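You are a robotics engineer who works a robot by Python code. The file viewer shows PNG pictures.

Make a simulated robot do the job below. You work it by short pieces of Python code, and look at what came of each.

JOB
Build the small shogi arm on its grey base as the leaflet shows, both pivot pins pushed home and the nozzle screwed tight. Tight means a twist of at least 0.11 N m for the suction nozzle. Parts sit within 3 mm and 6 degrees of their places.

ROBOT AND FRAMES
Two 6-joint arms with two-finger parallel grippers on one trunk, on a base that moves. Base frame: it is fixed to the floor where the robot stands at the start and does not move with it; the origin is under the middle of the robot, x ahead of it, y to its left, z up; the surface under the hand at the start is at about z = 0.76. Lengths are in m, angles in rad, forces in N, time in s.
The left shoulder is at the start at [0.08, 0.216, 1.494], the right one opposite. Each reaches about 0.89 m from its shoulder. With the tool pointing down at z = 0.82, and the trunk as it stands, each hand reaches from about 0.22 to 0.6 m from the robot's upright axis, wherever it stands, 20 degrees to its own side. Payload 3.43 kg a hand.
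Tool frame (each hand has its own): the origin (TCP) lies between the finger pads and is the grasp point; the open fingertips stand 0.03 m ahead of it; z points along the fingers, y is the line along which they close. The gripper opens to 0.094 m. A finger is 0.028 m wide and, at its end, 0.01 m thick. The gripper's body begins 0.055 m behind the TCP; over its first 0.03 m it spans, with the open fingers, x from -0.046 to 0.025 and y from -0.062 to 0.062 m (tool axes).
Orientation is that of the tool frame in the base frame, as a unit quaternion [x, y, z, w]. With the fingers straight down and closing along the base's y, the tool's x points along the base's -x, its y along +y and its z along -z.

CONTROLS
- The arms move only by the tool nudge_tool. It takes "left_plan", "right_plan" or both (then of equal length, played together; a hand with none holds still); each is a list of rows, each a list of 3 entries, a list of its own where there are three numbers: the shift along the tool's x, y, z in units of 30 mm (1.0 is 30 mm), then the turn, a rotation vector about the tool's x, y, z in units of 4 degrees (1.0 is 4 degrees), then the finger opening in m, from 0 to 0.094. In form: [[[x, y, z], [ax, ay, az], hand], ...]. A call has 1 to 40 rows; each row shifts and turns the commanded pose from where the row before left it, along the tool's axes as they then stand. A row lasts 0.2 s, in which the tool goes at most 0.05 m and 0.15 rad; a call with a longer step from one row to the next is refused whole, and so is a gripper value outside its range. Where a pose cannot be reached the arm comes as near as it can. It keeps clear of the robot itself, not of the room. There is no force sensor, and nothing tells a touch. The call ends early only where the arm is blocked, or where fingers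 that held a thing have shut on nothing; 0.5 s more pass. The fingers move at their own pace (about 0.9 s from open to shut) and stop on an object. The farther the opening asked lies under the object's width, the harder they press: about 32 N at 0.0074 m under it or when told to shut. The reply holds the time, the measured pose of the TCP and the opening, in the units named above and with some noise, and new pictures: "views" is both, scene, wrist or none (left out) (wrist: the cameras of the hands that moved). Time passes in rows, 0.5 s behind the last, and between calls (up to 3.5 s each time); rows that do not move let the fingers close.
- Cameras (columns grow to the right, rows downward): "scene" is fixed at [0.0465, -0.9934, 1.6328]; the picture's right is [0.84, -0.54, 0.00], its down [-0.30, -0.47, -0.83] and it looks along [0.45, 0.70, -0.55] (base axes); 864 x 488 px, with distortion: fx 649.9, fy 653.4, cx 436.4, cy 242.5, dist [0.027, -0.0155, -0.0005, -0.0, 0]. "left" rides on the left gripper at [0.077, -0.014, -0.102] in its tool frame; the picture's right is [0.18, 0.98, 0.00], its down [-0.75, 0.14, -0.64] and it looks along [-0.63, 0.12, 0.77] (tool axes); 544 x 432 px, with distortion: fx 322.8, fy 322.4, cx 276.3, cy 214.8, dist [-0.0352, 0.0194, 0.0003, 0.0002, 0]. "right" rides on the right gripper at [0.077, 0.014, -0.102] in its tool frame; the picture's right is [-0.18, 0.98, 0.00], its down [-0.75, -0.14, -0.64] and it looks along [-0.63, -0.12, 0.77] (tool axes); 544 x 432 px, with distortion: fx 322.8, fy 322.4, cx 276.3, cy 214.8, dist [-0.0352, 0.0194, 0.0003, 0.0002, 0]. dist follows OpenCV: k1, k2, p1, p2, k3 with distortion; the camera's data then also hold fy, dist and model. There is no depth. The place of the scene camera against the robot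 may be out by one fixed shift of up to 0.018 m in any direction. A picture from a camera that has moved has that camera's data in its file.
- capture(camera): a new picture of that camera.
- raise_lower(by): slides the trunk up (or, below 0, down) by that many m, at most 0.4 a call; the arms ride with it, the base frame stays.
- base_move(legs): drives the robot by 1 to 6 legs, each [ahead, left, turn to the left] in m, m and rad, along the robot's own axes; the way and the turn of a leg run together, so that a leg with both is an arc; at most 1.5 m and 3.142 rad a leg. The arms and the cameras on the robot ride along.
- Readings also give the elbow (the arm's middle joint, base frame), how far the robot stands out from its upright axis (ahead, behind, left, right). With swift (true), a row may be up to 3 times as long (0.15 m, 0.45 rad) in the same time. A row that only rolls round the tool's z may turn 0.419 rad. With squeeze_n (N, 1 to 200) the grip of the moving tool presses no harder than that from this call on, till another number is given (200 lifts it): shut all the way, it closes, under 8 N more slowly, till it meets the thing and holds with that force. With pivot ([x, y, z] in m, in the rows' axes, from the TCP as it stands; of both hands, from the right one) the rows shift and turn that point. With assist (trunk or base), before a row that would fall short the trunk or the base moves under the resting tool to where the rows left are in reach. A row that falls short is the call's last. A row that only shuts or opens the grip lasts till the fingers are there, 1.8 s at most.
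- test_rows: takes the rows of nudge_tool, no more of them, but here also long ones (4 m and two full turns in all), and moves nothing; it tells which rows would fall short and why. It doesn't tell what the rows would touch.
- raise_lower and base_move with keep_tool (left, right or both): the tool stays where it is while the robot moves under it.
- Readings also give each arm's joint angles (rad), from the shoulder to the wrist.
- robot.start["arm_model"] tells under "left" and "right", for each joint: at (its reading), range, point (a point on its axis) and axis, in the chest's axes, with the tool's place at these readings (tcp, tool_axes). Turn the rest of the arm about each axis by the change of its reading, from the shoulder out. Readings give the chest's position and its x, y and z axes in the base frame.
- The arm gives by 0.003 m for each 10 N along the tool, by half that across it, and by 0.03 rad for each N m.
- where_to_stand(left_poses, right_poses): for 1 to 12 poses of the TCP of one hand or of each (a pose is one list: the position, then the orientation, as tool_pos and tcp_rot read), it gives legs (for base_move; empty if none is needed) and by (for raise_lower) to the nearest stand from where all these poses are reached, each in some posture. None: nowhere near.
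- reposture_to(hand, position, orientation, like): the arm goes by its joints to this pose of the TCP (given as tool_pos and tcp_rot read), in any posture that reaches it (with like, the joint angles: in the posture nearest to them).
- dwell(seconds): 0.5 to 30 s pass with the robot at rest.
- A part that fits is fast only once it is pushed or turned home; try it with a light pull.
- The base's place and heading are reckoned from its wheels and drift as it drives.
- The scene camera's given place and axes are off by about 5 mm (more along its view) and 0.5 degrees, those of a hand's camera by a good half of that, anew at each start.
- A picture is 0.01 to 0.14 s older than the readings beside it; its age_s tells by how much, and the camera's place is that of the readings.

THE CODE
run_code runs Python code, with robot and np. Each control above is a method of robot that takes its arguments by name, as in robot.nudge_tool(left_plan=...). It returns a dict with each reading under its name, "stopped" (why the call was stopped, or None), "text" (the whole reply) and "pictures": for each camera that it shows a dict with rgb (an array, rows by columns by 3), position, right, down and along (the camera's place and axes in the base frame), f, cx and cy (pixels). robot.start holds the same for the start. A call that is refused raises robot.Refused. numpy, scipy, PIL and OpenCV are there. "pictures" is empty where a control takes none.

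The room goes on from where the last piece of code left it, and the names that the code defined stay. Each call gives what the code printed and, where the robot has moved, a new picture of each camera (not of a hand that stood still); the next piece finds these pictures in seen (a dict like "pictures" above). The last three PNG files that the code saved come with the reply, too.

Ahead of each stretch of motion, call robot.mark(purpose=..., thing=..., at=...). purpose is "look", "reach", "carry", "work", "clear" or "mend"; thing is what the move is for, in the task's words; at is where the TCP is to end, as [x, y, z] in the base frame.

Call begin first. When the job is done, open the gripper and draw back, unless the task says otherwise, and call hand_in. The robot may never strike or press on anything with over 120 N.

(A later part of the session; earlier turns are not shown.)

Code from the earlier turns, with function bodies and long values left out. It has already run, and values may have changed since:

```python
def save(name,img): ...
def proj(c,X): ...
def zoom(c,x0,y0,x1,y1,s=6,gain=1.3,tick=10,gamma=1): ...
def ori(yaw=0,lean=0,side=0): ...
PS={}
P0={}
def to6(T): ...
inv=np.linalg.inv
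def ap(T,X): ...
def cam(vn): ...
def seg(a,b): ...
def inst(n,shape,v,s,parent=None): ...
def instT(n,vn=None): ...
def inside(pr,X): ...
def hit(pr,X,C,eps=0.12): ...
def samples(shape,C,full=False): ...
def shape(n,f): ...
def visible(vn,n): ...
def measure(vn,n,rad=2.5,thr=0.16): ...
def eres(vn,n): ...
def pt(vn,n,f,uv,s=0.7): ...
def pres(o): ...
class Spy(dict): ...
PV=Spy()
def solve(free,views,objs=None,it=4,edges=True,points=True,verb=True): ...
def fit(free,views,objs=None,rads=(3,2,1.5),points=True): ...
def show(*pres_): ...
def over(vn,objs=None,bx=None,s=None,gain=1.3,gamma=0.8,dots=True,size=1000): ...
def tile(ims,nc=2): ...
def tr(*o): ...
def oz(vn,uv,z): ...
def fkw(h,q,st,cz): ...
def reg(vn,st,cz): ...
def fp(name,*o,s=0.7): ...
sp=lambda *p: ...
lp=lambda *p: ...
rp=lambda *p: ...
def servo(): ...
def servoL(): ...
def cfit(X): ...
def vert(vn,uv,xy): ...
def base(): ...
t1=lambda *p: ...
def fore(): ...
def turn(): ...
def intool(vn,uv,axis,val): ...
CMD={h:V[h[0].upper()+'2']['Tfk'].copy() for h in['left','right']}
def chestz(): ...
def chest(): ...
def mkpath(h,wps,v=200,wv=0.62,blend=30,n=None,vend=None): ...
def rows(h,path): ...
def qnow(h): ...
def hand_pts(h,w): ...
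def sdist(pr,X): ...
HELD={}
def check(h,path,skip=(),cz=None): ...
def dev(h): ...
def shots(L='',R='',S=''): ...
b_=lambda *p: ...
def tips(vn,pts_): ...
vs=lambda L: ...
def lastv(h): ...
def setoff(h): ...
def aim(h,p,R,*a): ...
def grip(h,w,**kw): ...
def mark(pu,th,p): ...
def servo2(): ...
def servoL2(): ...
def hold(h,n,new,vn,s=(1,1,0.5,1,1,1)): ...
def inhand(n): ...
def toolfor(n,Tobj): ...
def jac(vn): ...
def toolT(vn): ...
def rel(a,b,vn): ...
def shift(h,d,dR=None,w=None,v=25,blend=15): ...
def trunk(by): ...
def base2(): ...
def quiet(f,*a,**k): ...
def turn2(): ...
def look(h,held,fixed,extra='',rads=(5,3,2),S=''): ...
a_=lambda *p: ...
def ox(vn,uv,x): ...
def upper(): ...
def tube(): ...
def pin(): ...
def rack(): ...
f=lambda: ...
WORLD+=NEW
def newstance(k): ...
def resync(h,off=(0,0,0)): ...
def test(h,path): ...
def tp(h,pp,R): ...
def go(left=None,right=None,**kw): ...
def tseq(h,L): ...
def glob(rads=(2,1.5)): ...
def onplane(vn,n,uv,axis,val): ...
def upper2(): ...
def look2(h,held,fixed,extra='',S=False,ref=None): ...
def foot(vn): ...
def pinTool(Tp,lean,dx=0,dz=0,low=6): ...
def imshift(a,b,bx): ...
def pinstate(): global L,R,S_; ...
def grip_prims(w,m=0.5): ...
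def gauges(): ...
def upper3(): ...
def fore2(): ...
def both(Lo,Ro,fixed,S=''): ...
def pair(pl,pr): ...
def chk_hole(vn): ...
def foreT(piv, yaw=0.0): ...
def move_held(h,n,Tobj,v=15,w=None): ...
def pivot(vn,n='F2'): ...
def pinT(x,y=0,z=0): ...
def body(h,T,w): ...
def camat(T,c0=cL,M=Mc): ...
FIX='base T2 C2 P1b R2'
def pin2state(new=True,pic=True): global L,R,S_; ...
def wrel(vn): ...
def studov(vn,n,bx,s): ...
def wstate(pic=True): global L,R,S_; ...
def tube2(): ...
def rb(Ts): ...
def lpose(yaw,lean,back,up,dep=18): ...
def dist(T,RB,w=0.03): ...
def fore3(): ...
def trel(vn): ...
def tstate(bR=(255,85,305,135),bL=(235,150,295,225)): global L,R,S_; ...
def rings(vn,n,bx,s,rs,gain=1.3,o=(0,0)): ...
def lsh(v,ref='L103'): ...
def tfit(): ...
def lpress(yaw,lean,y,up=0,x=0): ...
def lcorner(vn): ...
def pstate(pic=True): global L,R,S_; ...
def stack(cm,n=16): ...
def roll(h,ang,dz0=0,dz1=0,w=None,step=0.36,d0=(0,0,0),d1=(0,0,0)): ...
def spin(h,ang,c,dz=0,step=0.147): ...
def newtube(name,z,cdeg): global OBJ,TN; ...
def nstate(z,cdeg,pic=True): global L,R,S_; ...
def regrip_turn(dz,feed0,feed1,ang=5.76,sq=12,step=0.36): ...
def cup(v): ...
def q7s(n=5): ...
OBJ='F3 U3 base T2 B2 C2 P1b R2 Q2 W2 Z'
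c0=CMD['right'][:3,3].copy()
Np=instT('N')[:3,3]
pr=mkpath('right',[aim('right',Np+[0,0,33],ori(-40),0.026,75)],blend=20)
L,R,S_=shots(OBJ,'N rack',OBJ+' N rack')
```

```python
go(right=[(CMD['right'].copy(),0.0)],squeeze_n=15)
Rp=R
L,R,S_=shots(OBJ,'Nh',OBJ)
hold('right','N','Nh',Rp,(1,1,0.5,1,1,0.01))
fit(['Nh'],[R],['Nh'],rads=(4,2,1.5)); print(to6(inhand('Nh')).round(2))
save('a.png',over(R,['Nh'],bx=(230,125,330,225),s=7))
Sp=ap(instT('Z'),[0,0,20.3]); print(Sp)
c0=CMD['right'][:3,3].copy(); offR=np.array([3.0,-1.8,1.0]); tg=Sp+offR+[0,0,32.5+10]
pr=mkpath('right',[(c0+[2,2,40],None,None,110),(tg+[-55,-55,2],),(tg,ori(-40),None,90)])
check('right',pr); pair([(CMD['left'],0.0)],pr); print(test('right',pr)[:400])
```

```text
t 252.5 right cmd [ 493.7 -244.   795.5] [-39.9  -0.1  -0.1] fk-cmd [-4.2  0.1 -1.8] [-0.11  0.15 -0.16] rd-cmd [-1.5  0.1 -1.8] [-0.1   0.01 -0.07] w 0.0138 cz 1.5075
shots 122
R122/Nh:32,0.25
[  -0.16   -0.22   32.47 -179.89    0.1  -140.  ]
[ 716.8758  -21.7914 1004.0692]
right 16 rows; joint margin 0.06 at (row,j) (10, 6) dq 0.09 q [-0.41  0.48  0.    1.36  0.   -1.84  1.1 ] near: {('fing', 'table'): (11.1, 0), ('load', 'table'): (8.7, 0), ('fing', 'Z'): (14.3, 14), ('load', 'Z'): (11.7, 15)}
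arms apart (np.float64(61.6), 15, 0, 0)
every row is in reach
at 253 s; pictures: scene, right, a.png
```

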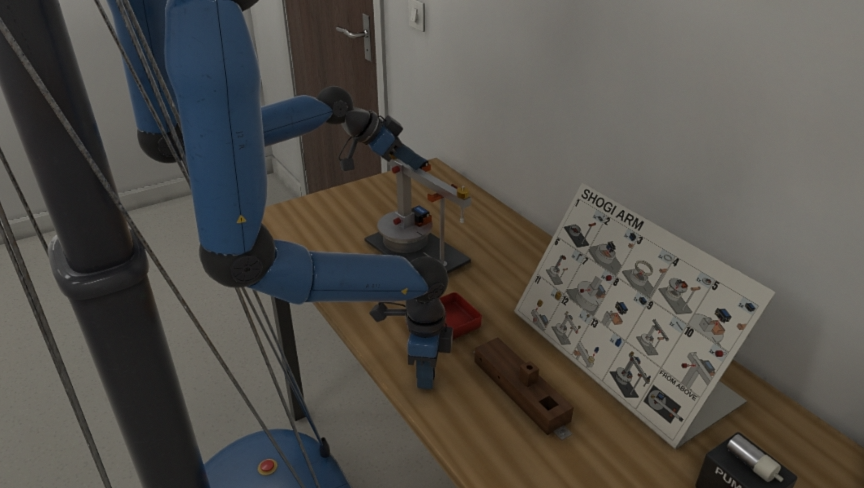

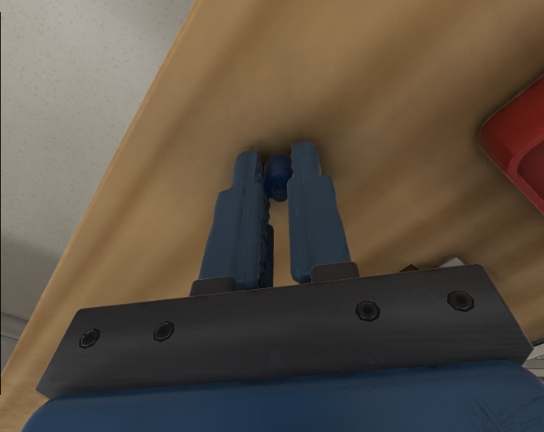

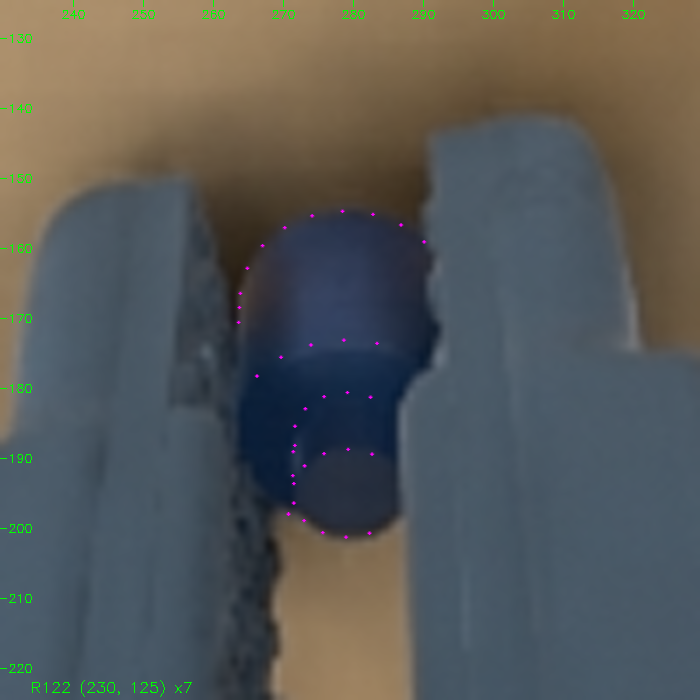

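```python
mark('carry','blue cap',Sp+[0,0,32.5-8])
go(right=pr)
OBJ='F3 U3 base T2 B2 C2 P1b R2 Q2 W2 Z Nh'
def cstate(refit=False):
    global L,R,S_
    L,R,S_=quiet(both,OBJ,OBJ,FIX,OBJ)
    quiet(fit,vs([L,R])+['UF.a','UF.b','F3']+(['Nh'] if refit else []),[L,R,S_],OBJ.split(),rads=(3,2,1.5))
    print(L,'cap rel nozzle',rel('Nh','Z',R),'in hand',to6(inhand('Nh')).round(2),'R true-cmd',(toolT(R)-CMD['right'])[:3,3].round(1)); print('U3',rel('U3','base',L),'F3',rel('F3','base',L))
    save('a.png',tile([over(L,['Z','Nh'],bx=(0,115,60,205),s=7),over(R,['Z','Nh'],bx=(235,115,325,205),s=7)],2))
cstate(True)
```

```text
t 256.2 right cmd [ 719.9  -23.6 1047.6] [-40.  -0.   0.] fk-cmd [-3.9  1.3 -0.3] [-0.09  0.2  -0.11] rd-cmd [-2.2  0.9 -1.2] [-0.07  0.15  0.01] w 0.0138 cz 1.5075
L123 cap rel nozzle [ -0.08  -0.81  30.97  -0.07   0.32 -10.36] in hand [  -0.31   -0.12   32.66 -179.96   -0.01 -140.  ] R true-cmd [-2.8  1.6 -0.2]
U3 [ -0.66   0.28 211.66  -0.02  -0.18  -0.02] F3 [ -0.43   2.37 201.72  -0.08  -0.01  -0.23]
at 256 s; pictures: scene, right, a.png
```

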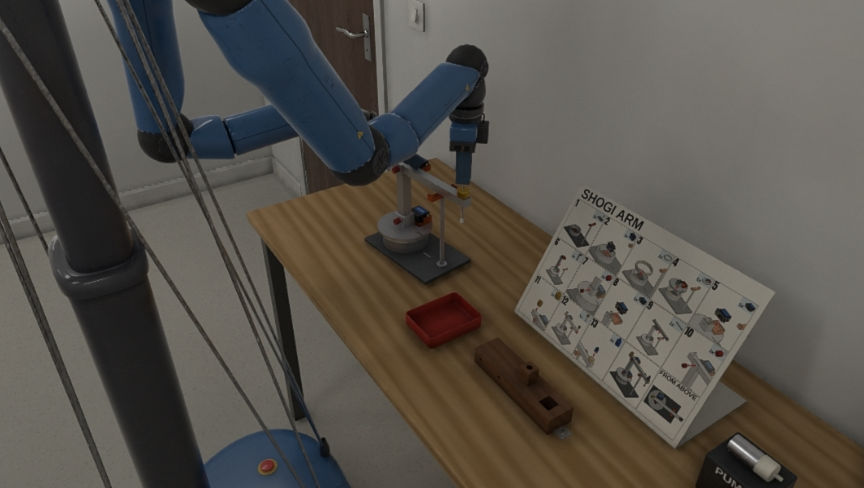

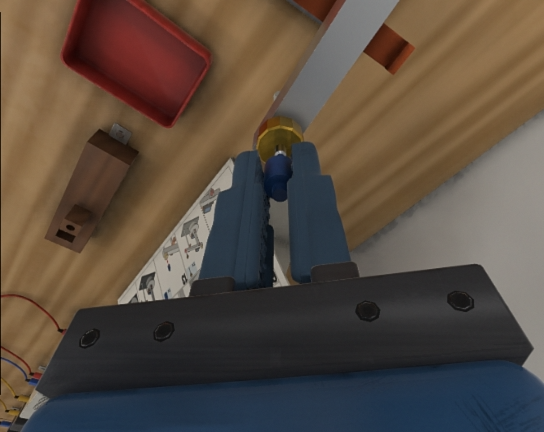

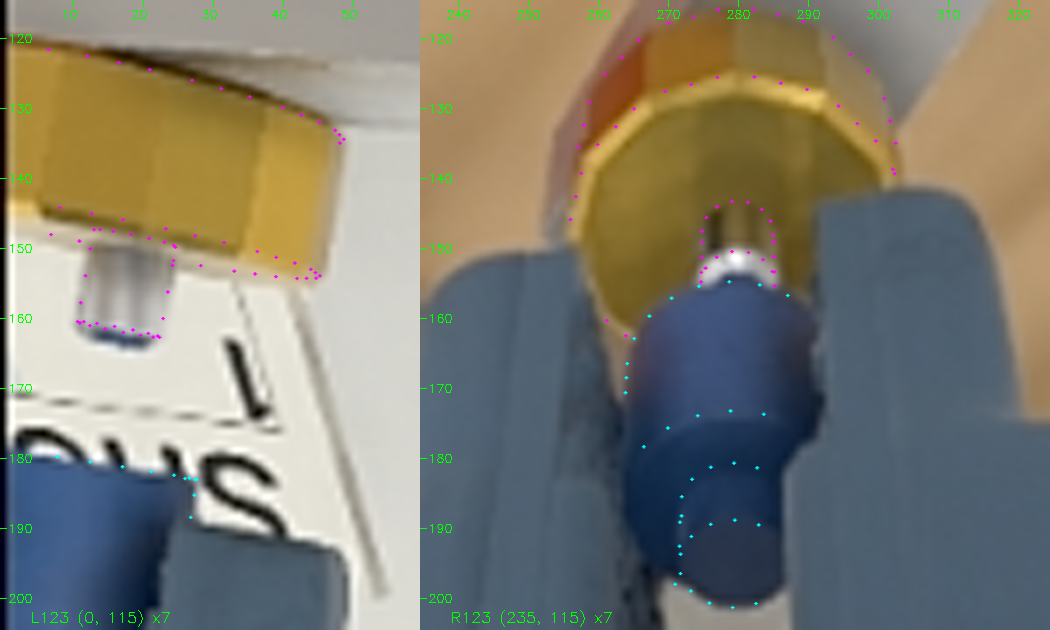

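```python
Zm=instT('Z')[:3,:3]; r=rel('Nh','Z',R)
go(right=shift('right',Zm@np.array([-r[0],-r[1],22.3-r[2]]),v=22))
cstate()
```

```text
t 257.1 right cmd [ 719.8  -22.8 1038.9] [-40.  -0.   0.] fk-cmd [-4.6  1.3 -1.8] [-0.11  0.25 -0.11] rd-cmd [-2.7  1.3 -1. ] [-0.18  0.19  0.01] w 0.0138 cz 1.5075
L124 cap rel nozzle [ -0.43  -0.11  21.11  -0.12   0.39 -10.34] in hand [  -0.31   -0.12   32.66 -179.96   -0.01 -140.  ] R true-cmd [-3.2  1.3 -1.4]
U3 [ -0.65   0.22 211.66  -0.    -0.18  -0.02] F3 [ -0.42   2.31 201.72  -0.09  -0.02  -0.24]
at 257 s; pictures: scene, right, a.png
```

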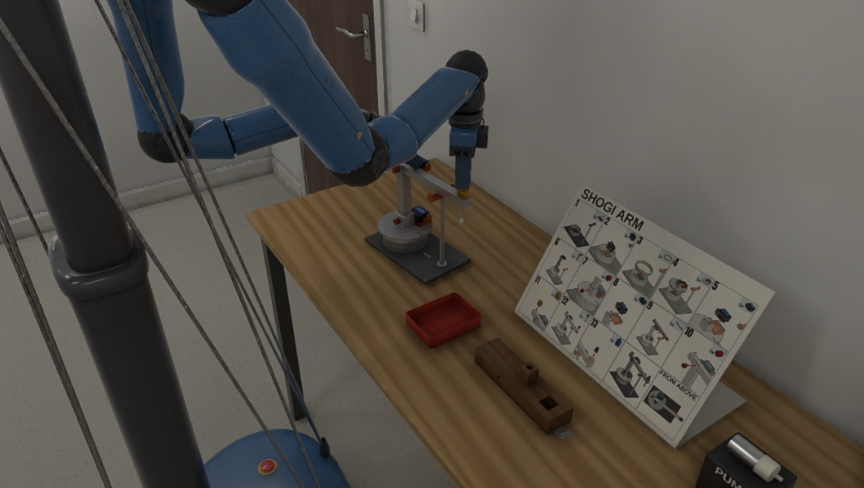

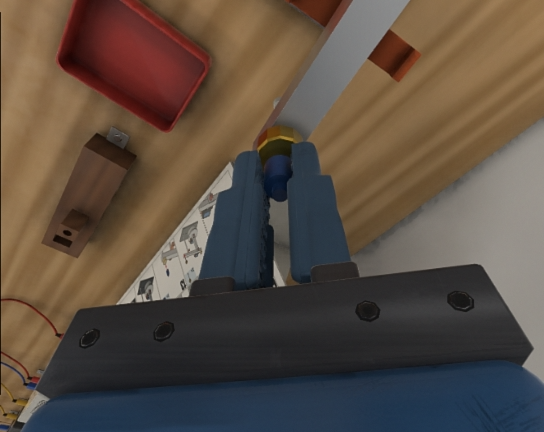

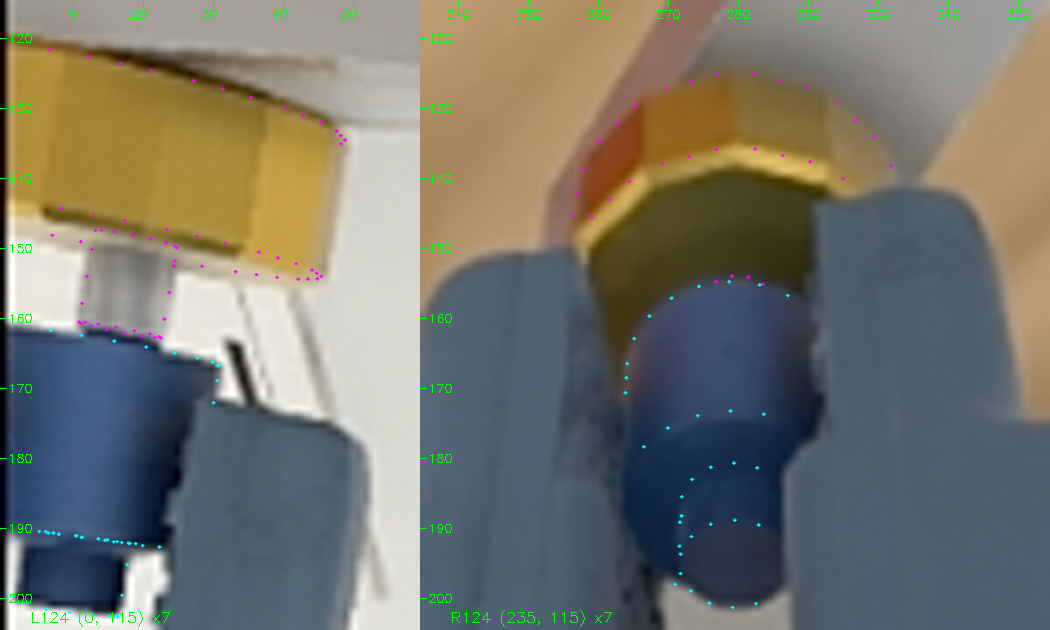

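```python
c0=CMD['right'][:3,3].copy()
go(right=mkpath('right',[(c0+Zm@np.array([0.45,0.1,-0.4]),),(c0+Zm@np.array([0.45,0.1,-3.5]),)],v=8,blend=8))
cstate()
```

```text
t 257.9 right cmd [ 720.2  -22.6 1035.4] [-40.  -0.   0.] fk-cmd [-4.1  1.5 -1.1] [-0.11  0.25  0.  ] rd-cmd [-2.   1.6 -3.1] [-0.18  0.19  0.01] w 0.0138 cz 1.5075
L125 cap rel nozzle [  0.31  -0.07  18.06  -0.11   0.38 -10.3 ] in hand [  -0.31   -0.12   32.66 -179.96   -0.01 -140.  ] R true-cmd [-2.8  1.4 -0.9]
U3 [ -0.68   0.26 211.66  -0.01  -0.19  -0.02] F3 [ -0.49   2.32 201.72  -0.09  -0.03  -0.2 ]
at 258 s; pictures: scene, right, a.png
```

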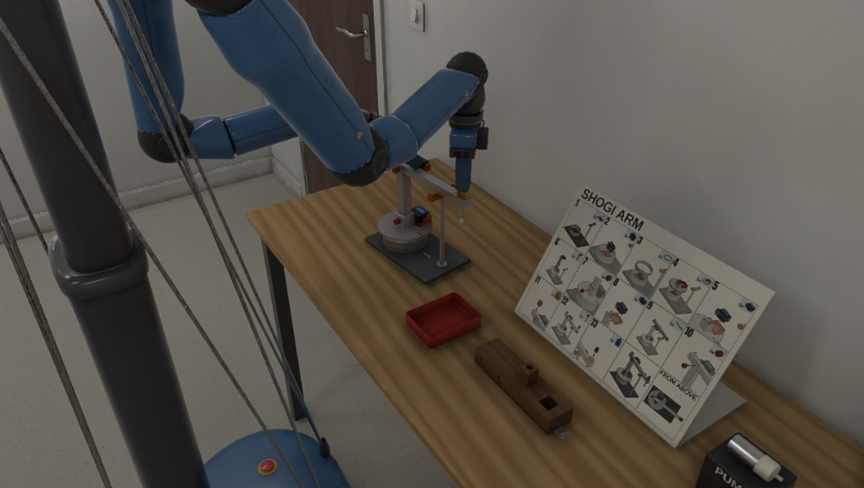

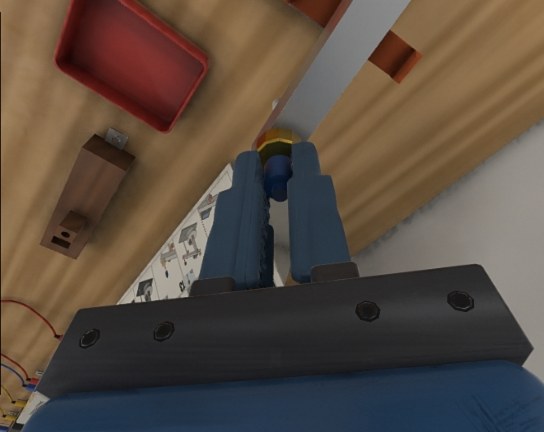

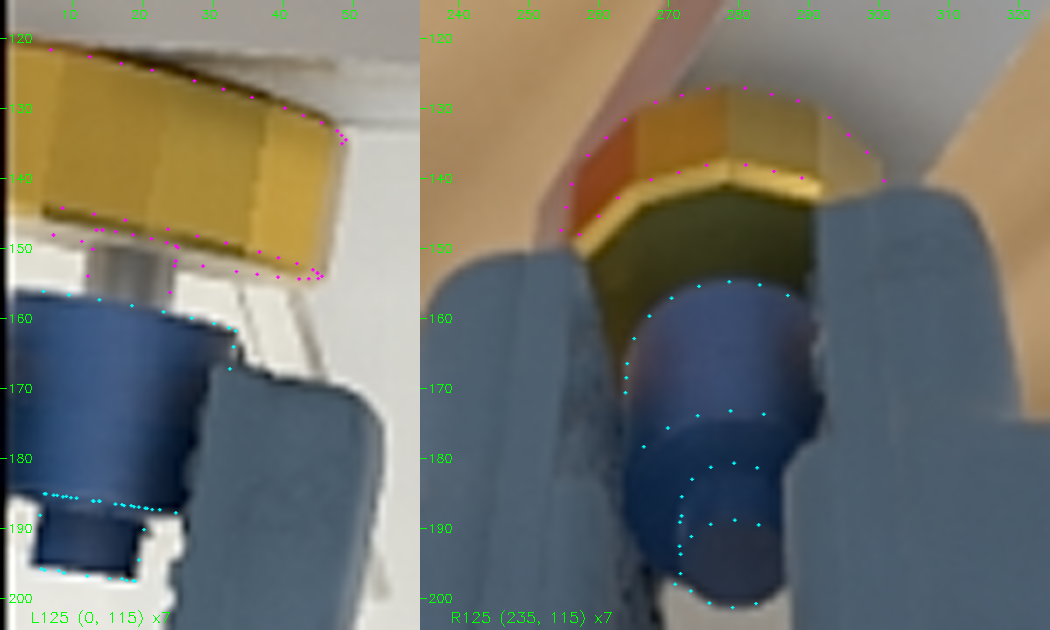

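```python
mark('work','blue cap',CMD['right'][:3,3]+[0,0,-7])
go(right=shift('right',Zm@np.array([-0.2,0,-7.0]),v=12,blend=10))
cstate()
```

```text
t 258.9 right cmd [ 720.   -22.6 1028.4] [-40.  -0.   0.] fk-cmd [-3.6  2.1  0.7] [0.06 0.14 0.03] rd-cmd [-2.2  1.8  0.1] [0.04 0.11 0.01] w 0.0138 cz 1.5075
L126 cap rel nozzle [ -0.2    0.27  13.52  -0.05   0.22 -10.32] in hand [  -0.31   -0.12   32.66 -179.96   -0.01 -140.  ] R true-cmd [-2.9  1.4  1.3]
U3 [ -0.68   0.14 211.66   0.03  -0.19  -0.02] F3 [ -0.42   2.12 201.7   -0.03   0.03  -0.15]
at 259 s; pictures: scene, right, a.png
```

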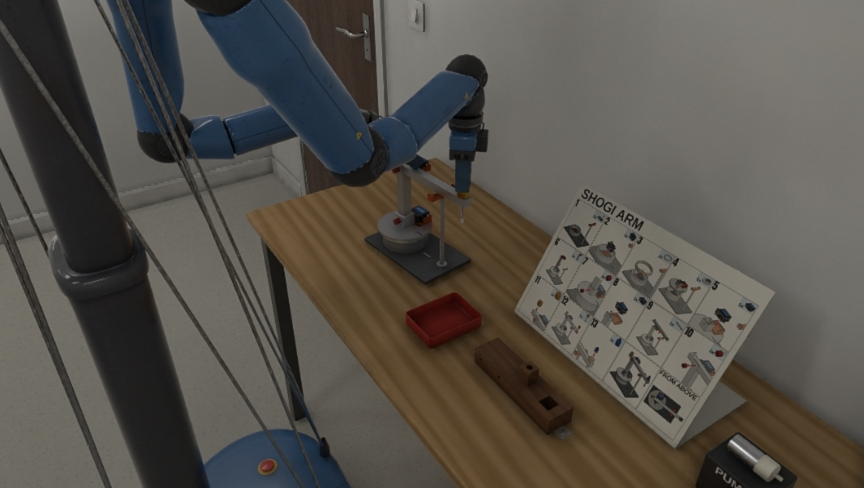

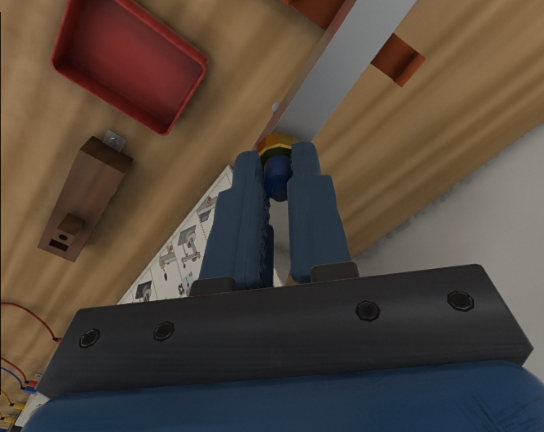

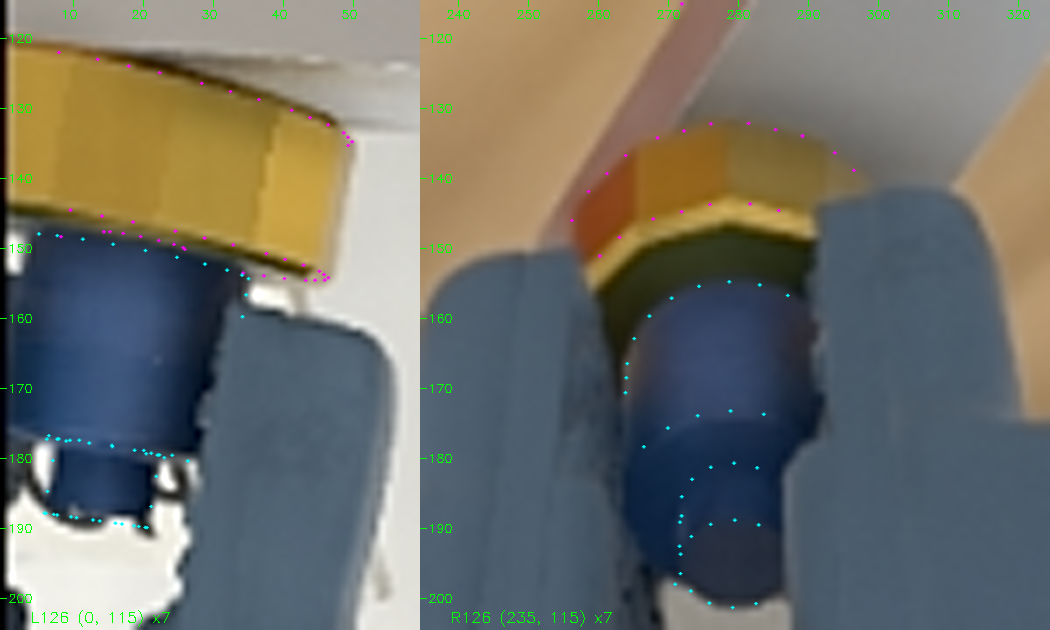

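```python
c0=CMD['right'][:3,3].copy(); l0=CMD['left'][:3,3].copy()
mark('clear','blue cap',np.array([625,-85,1050.]))
go(right=[(CMD['right'].copy(),0.032)],squeeze_n=200)
HELD.pop('right'); inst('N2','noz',[0,0,13.3,0,0,0],[0.5,0.5,1,2,2,0.01],'Z'); WORLD.append('N2')
OBJ='F3 U3 base T2 B2 C2 P1b R2 Q2 W2 Z N2'
pr=mkpath('right',[(c0+[0,0,32],None,0.036,70),(c0+[-40,-22,35],ori(-28,8),0.05),([625,-85,1050],ori(5,25),0.07)],v=150)
pl=mkpath('left',[(l0+[0,0,5],None,0.0,15),(l0+[-8,2,28],None,0.0,70),([590,175,1035],ori(-12,30),0.07)],v=130,n=len(pr))
check('left',pl);check('right',pr);pair(pl,pr)
print(test('left',pl)[:300]);print(test('right',pr)[:300])
print([round(w,3) for T,w in pl])
```

```text
t 259.7 right cmd [ 720.   -22.6 1028.4] [-40.  -0.   0.] fk-cmd [-4.5  1.3 -2.1] [-0.02  0.04 -0.11] rd-cmd [-2.3  0.4 -3. ] [0.04 0.11 0.01] w 0.032 cz 1.5075
left 12 rows; joint margin 0.38 at (row,j) (11, 4) dq 0.08 q [-0.03 -0.3   0.    2.18  0.09 -1.36 -0.17] near: {('fing', 'U3'): (11.0, 0), ('fing', 'B2'): (9.2, 0), ('fing', 'Q2'): (22.6, 0), ('fing', 'F3'): (-5.5, 0), ('body', 'other'): (20.0, 4)}
right 12 rows; joint margin 0.11 at (row,j) (4, 6) dq 0.12 q [-0.44 -0.06  0.    2.04 -0.14 -1.57  0.31] near: {('fing', 'F3'): (20.0, 0), ('fing', 'Z'): (7.5, 0), ('fing', 'N2'): (7.9, 0)}
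arms apart (np.float64(50.5), 4, 0, 0)
every row is in reach
every row is in reach
[0.0, 0.0, 0.0, 0.0, 0.0, 0.005, 0.016, 0.029, 0.043, 0.057, 0.067, 0.07]
at 260 s; pictures: scene, right
```

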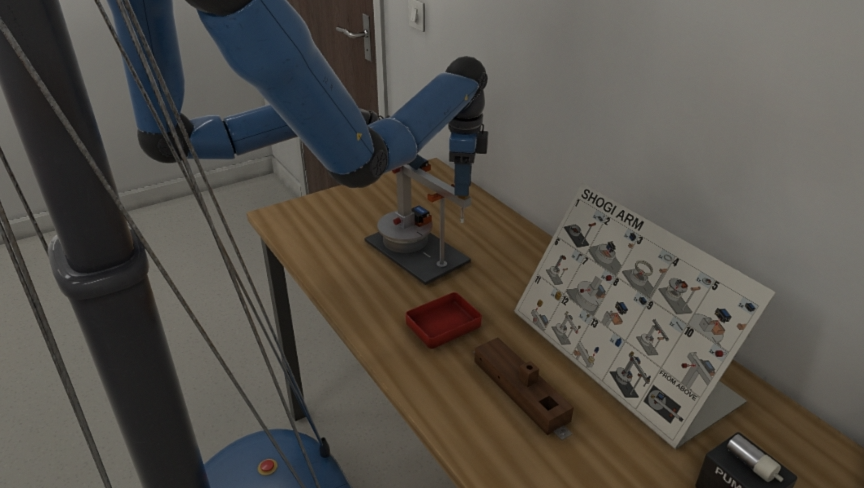

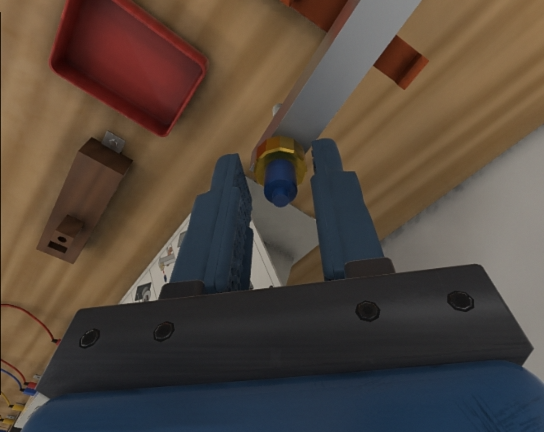

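```python
pr=mkpath('right',[(c0+[0,0,32],None,0.036,70),(c0+[-40,-25,35],ori(-28,8),0.05),([605,-105,1045],ori(8,27),0.07)],v=150)
pl=mkpath('left',[(l0+[0,0,5],None,0.0,15),(l0+[-8,2,28],None,0.0,70),([560,195,1030],ori(-16,30),0.07)],v=130,n=len(pr))
check('left',pl);check('right',pr);pair(pl,pr)
mark('clear','shogi arm',pr)
go(left=pl,right=pr)
L,R,S_=both(OBJ,OBJ,'base',OBJ)
save('a.png',over(L,OBJ.split(),bx=(0,0,544,290),s=2)); save('b.png',over(R,OBJ.split(),bx=(0,0,544,290),s=2)); save('c.png',zoom(cam(S_),355,135,485,290,6,1.8))
```

```text
left 12 rows; joint margin 0.34 at (row,j) (11, 4) dq 0.07 q [ 0.09 -0.39  0.    2.23  0.18 -1.35 -0.36] near: {('fing', 'U3'): (11.1, 0), ('fing', 'B2'): (9.2, 0), ('fing', 'Q2'): (22.7, 0), ('fing', 'F3'): (-5.3, 0), ('body', 'other'): (20.6, 4)}
right 12 rows; joint margin 0.11 at (row,j) (4, 6) dq 0.13 q [-0.39 -0.16  0.    2.11 -0.11 -1.49  0.23] near: {('fing', 'F3'): (20.3, 0), ('fing', 'Z'): (7.9, 0), ('fing', 'N2'): (7.9, 0)}
arms apart (np.float64(50.8), 0, 0, 0)
t 263.3 left cmd [ 560.  195. 1030.] [-16.  30.   0.] fk-cmd [-0.9  0.8  2.3] [-0.12 -0.35  0.16] rd-cmd [-0.8  1.1  0.5] [-0.19 -0.29  0.13] w 0.0702 cz 1.5075
t 263.3 right cmd [ 605. -105. 1045.] [ 8. 27.  0.] fk-cmd [-4.5  0.4 -1.5] [-0.32  0.15  0.05] rd-cmd [-2.2  1.2 -1.2] [-0.29  0.08  0.07] w 0.069 cz 1.5075
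shots 127
L127/base:210,0.20 R127/base:221,0.15
vL127 x=-0.87(0.39) y=0.07(0.37) z=-0.37(0.32) a=0.01(0.06) b=0.05(0.06) c=-0.01(0.07)
vR127 x=0.73(0.47) y=0.27(0.37) z=0.58(0.31) a=0.05(0.05) b=-0.07(0.06) c=-0.01(0.07)
at 263 s; pictures: scene, right, left, a.png, b.png, c.png
```

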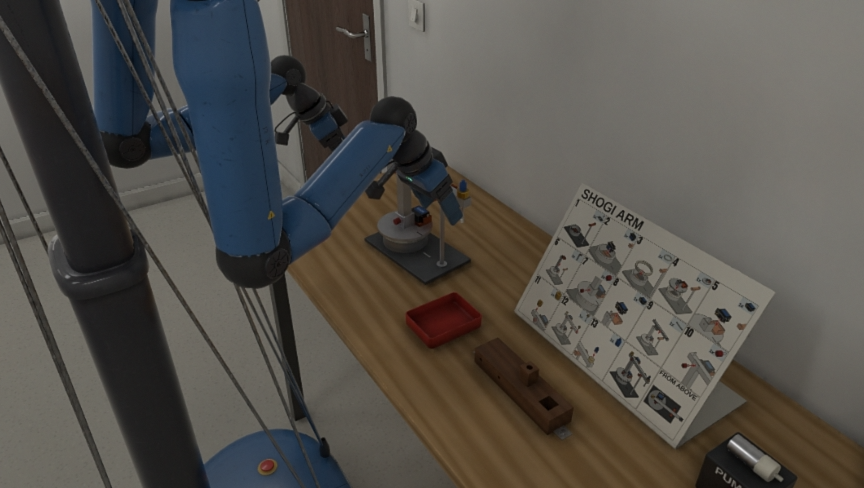

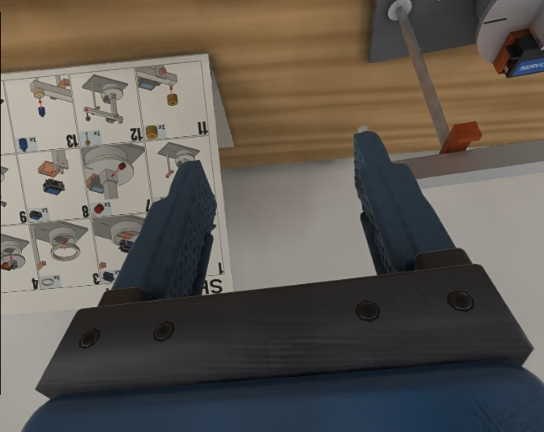

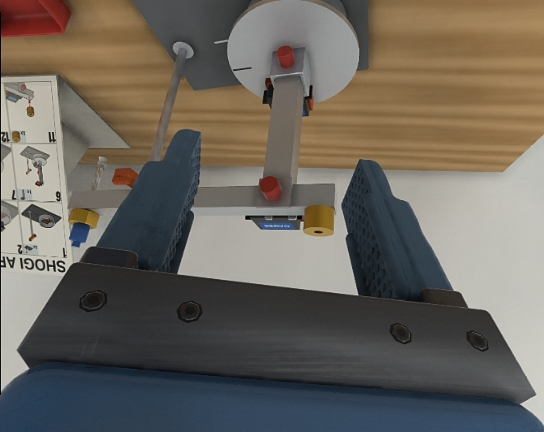

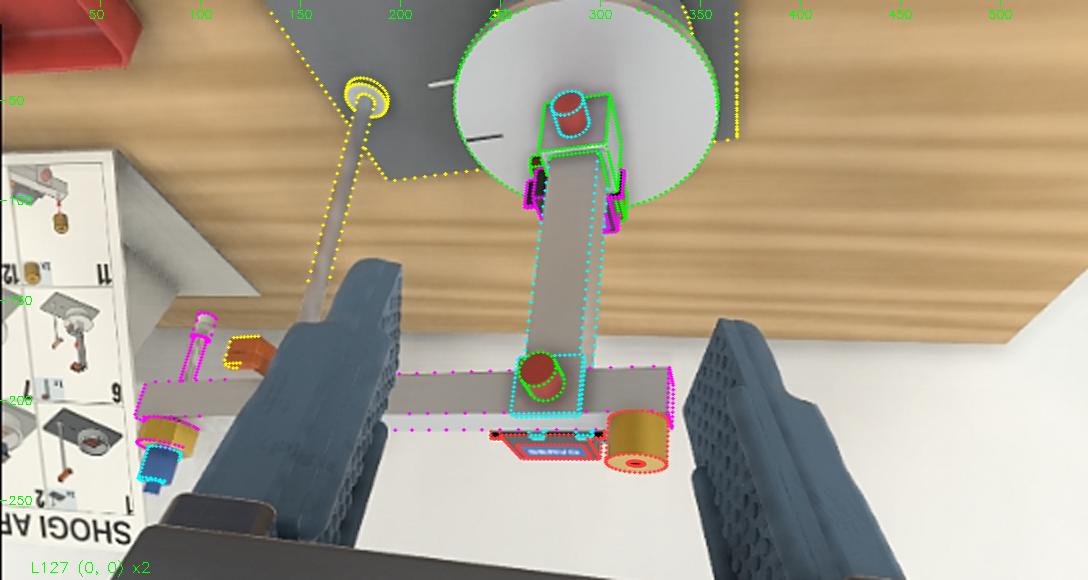

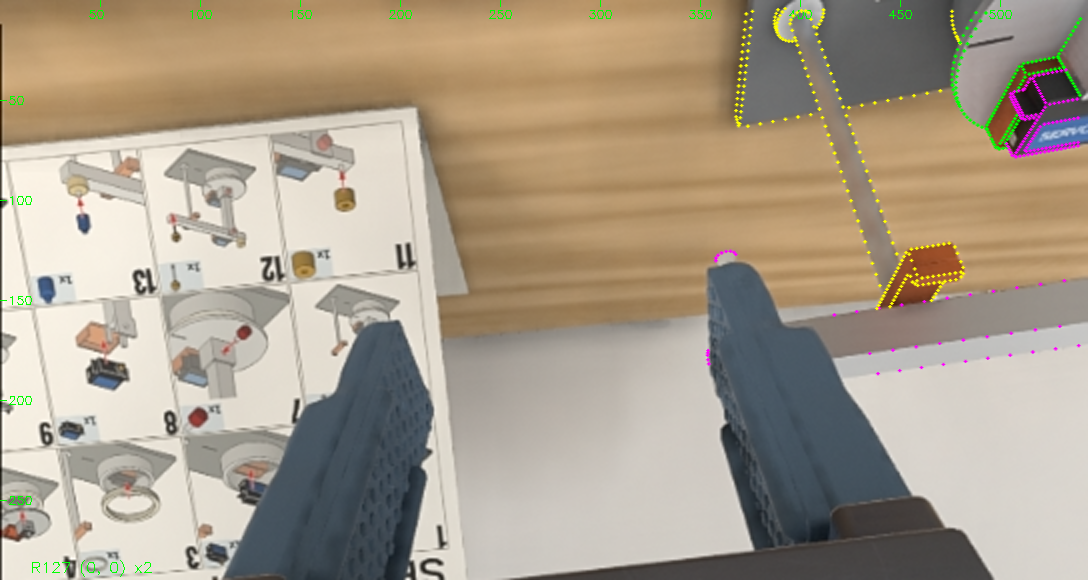

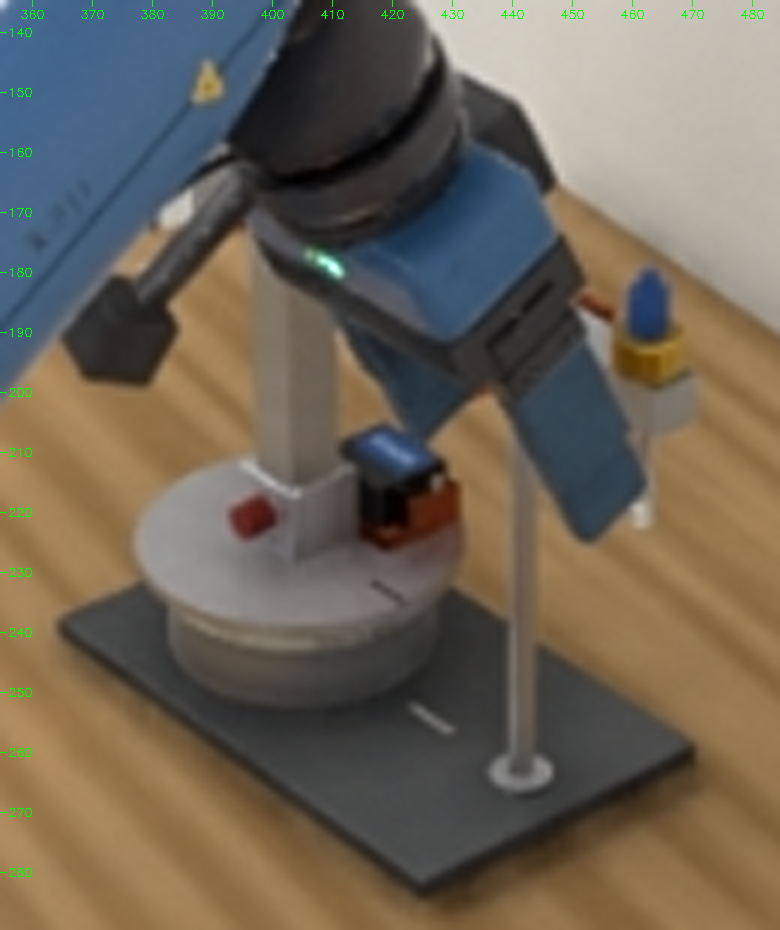

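```python
before={n:rel(n,p,L) for n,p in (('T2','base'),('C2','T2'),('P1b','T2'),('B2','U3'),('Q2','U3'))}
for n in ('T2','C2','P1b','B2','Q2'):
    for k in 'xyz': P0[n+'.'+k]=PV[n+'.'+k]; PS[n+'.'+k]=2.0 if (k=='x' or n not in('P1b','Q2')) else 0.3
fit(vs([L,R])+['T2','C2','P1b','UF.a','UF.b','B2','F3','Q2','W2','N2'],[L,R,S_],OBJ.split(),rads=(4,2,1.5))
for n,p in (('T2','base'),('C2','T2'),('P1b','T2'),('B2','U3'),('Q2','U3')): print(n,'was',before[n],'now',rel(n,p,L))
print('U3',rel('U3','base',L)); print('F3',rel('F3','base',L),pivot(L,'F3')); print('W2',rel('W2','F3',L)); print('Z',rel('Z','base',L)); print('N2',rel('N2','Z',L))
show('P1b','Q2')
for nm,b in (('tray',(400,288,488,352)),('rack',(470,335,520,385)),('leaflet',(570,180,775,440)),('pump',(695,428,800,487)),('plate',(420,250,472,285))): print(nm,imshift('S0',S_,b))
save('a.png',tile([over(L,['P1b','T2'],bx=(262,36,316,90),s=10),zoom(cam(L),262,36,316,90,10),over(L,['Q2','U3'],bx=(247,165,301,219),s=10),zoom(cam(L),247,165,301,219,10)],2))
save('b.png',tile([zoom(cam(v),382,200,438,240,10,2) for v in ('S83',S_)]+[zoom(cam(v),380,145,436,185,10,2) for v in ('S92','S121')],2))
save('c.png',np.ascontiguousarray(np.rot90(zoom(cam(L),55,0,385,260,3,1.3,tick=1000),2)))
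```

```text
L127/base:209,0.22 R127/base:221,0.15 L127/F3:91,0.18 L127/U3:167,0.30 L127/T2:296,0.15 L127/B2:138,0.20 L127/C2:102,0.18 L127/P1b:48,0.38 L127/Q2:47,0.33 L127/W2:104,0.14 L127/Z:96,0.27 L127/N2:38,0.33 R127/F3:32,0.10 R127/T2:142,0.16 R127/C2:127,0.15 R127/Z:8,0.09 S127/F3:38,0.12 S127/U3:48,0.23 S127/base:342,0.26 S127/T2:342,0.21 S127/C2:149,0.35 S127/P1b:48,0.27 S127/R2:39,0.14 S127/Z:67,0.44 S127/N2:35,0.35
T2 was [-0.17  0.28 52.45 -0.04  0.    0.09] now [ 0.14  0.18 52.15 -0.02 -0.34 -0.15]
C2 was [ 52.17 -10.03  13.51  -0.01   0.42   0.12] now [52.06 -9.44 13.62 -0.03  0.31  0.16]
P1b was [-16.72   0.02  23.57   0.    -1.8    0.62] now [-16.67   0.07  23.51  -0.    -0.8   -0.39]
B2 was [ 49.35  -9.71 -10.3   -0.2    0.17  -0.04] now [49.51 -9.86 -9.87 -0.22 -0.4   0.18]
Q2 was [-14.78  -0.01  -0.74  -0.    -2.12   0.8 ] now [-15.75  -0.14  -0.71  -0.    -3.07   1.22]
U3 [ -0.13   0.21 211.36  -0.04  -0.04  -0.26]
F3 [ -0.03   2.31 201.81  -0.04  -0.44  -0.34] [ 0.09  0.27 -9.55]
W2 [-0.12 33.28 19.47 -0.02  0.   -0.  ]
Z [  -1.38 -199.61  222.2     0.01   -0.43    1.98]
N2 [ 0.07 -0.07 12.56  0.04 -0.17  0.  ]
P1b x=-16.67(0.38) y=0.07(0.23) z=23.51(0.27) b=-0.80(1.53) c=-0.39(1.37)
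Q2 x=-15.75(0.86) y=-0.14(0.24) z=-0.71(0.27) a=-0.00(0.01) b=-3.07(2.21) c=1.22(1.45)
tray [-0.08 -0.08]
rack [-0.96 -0.23]
leaflet [0.03 0.02]
pump [ 0.03 -0.01]
plate [0.03 0.05]
at 263 s; pictures: a.png, b.png, c.png
```

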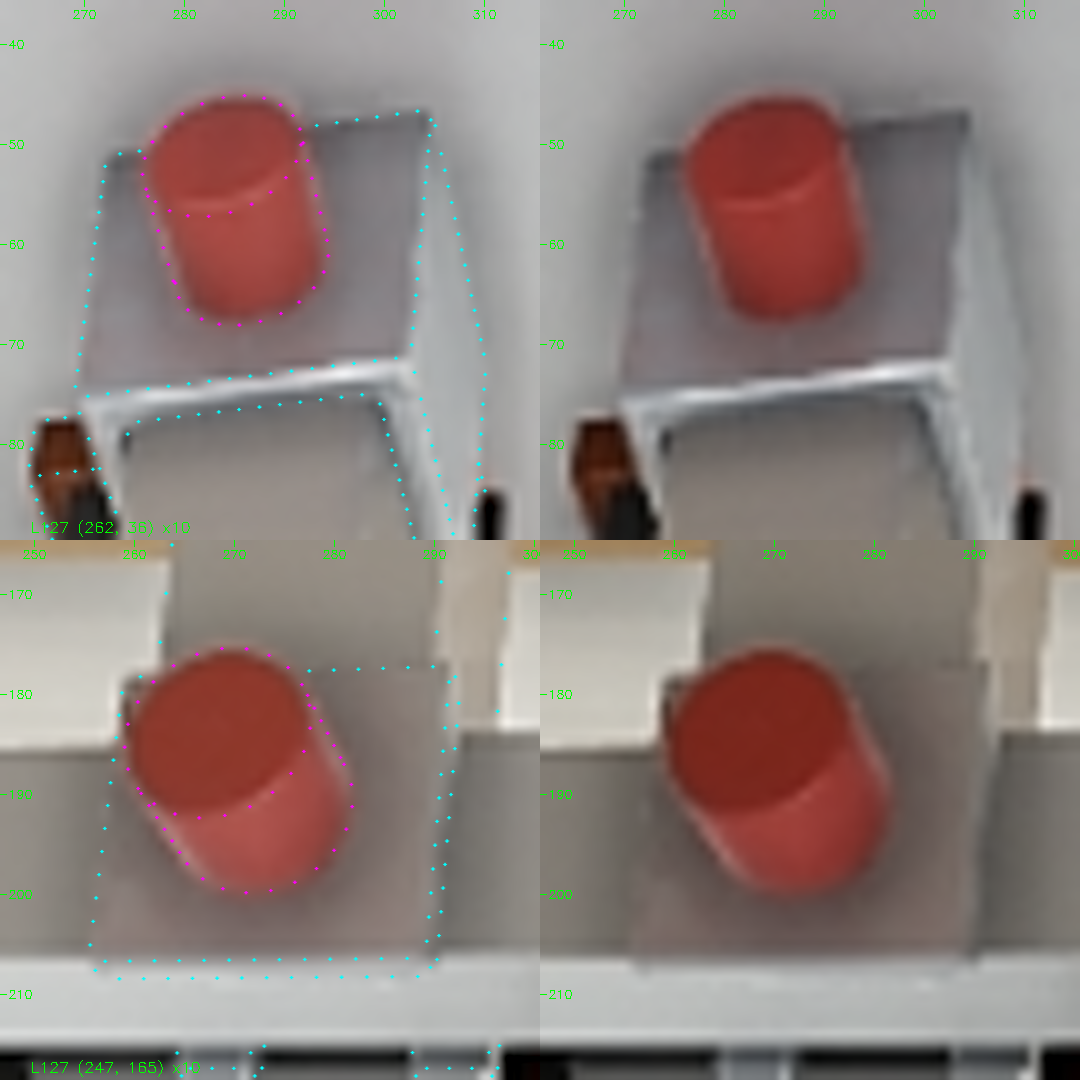

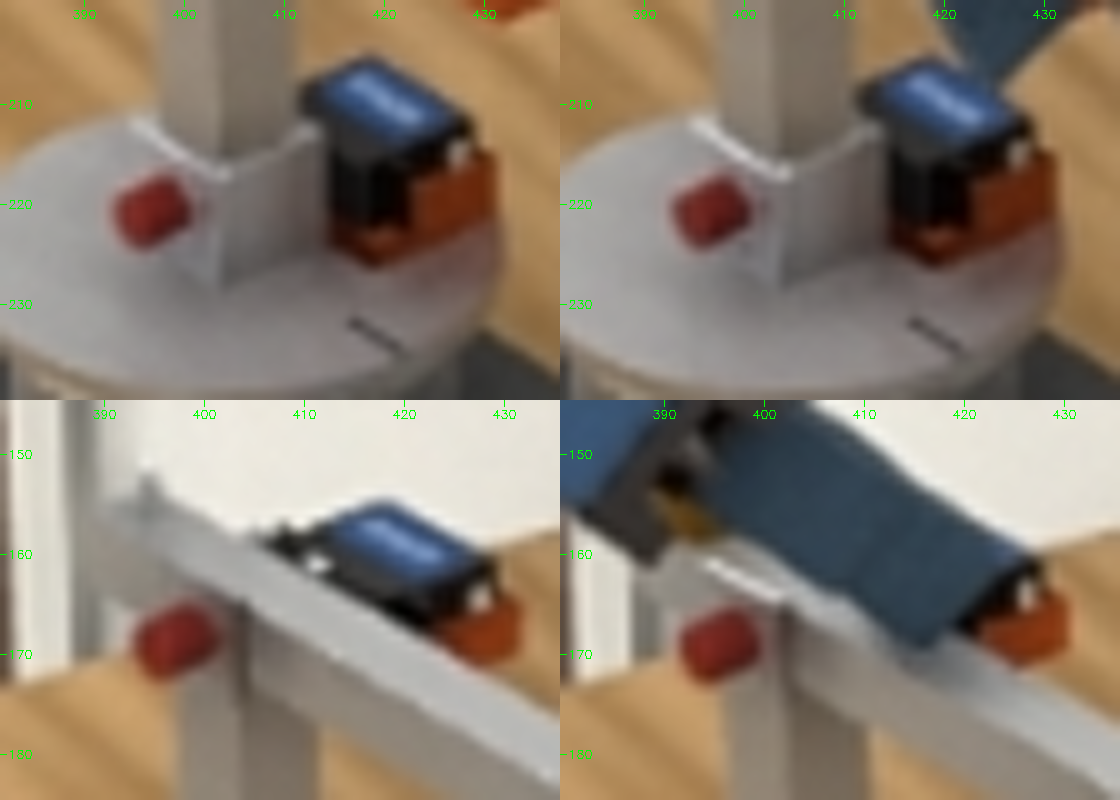

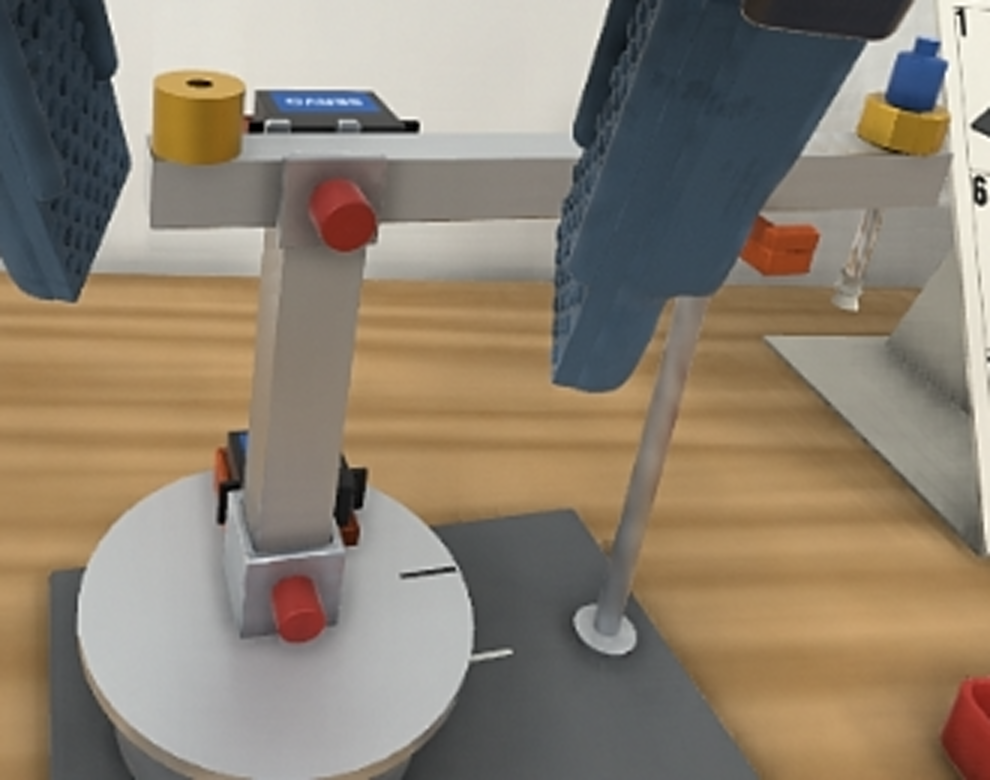

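```python
def redc(v,b):
    im=cam(v)['rgb'].astype(float)[b[1]:b[3],b[0]:b[2]]; m=np.clip(im[...,0]-im[...,1]-12,0,None); yy,xx=np.mgrid[b[1]:b[3],b[0]:b[2]]
    return np.array([(m*xx).sum(),(m*yy).sum()])/m.sum()
p0=redc('S92',(388,162,404,176))
for v in ('S93','S99','S101','S120','S121','S122'):
    print(v,'pin',(redc(v,(388,162,404,176))-p0).round(2),'fork edge',imshift('S92',v,(401,168,414,184)),'tray',imshift('S92',v,(425,160,437,175)))
c=cam(S_); print('px per mm along pin',(proj(c,ap(instT('U3'),np.array([[-19.,0,0]])))-proj(c,ap(instT('U3'),np.array([[-20.,0,0]])))).round(2))
P0['Q2.x']=-15.0
fit(['Q2','UF.a','UF.b','vL120'],['L120','S120','S121'],['Q2','U3','B2','base'],rads=(3,2,1.5)); show('Q2')
print('rack',imshift('S92',S_,(470,335,505,385)),imshift('S0',S_,(548,420,578,445)))
```

```text
S93 pin [-0.07 -0.04] fork edge [ 0.02 -0.05] tray [-0.04  0.07]
S99 pin [-0.86  0.07] fork edge [-1.05 -0.04] tray [-1.41 -0.18]
S101 pin [-0.86 -0.01] fork edge [-1.04 -0.01] tray [-1.39 -0.16]
S120 pin [-1.26  0.2 ] fork edge [-1.83 -0.6 ] tray [-1.71  0.18]
S121 pin [-1.23  0.16] fork edge [-1.86 -0.53] tray [-1.67  0.13]
S122 pin [-1.24  0.17] fork edge [-1.82 -0.55] tray [-1.68  0.16]
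px per mm along pin [[ 0.36 -0.13]]
L120/base:78,0.20 L120/U3:94,0.27 L120/B2:122,0.31 L120/Q2:46,0.23 S120/U3:166,0.27 S120/base:276,0.31 S120/B2:41,0.44 S120/Q2:43,0.32 S121/U3:164,0.25 S121/base:383,0.28 S121/B2:44,0.44 S121/Q2:43,0.27
Q2 x=-14.30(0.44) y=-0.14(0.13) z=-0.96(0.20) a=-0.00(0.01) b=-2.63(1.16) c=1.90(0.75)
rack [-0.2   0.07] [-0.   -0.02]
at 263 s; pictures: none, as the robot has not moved
```

Request:
hand_in()

```text
Handed in.
```

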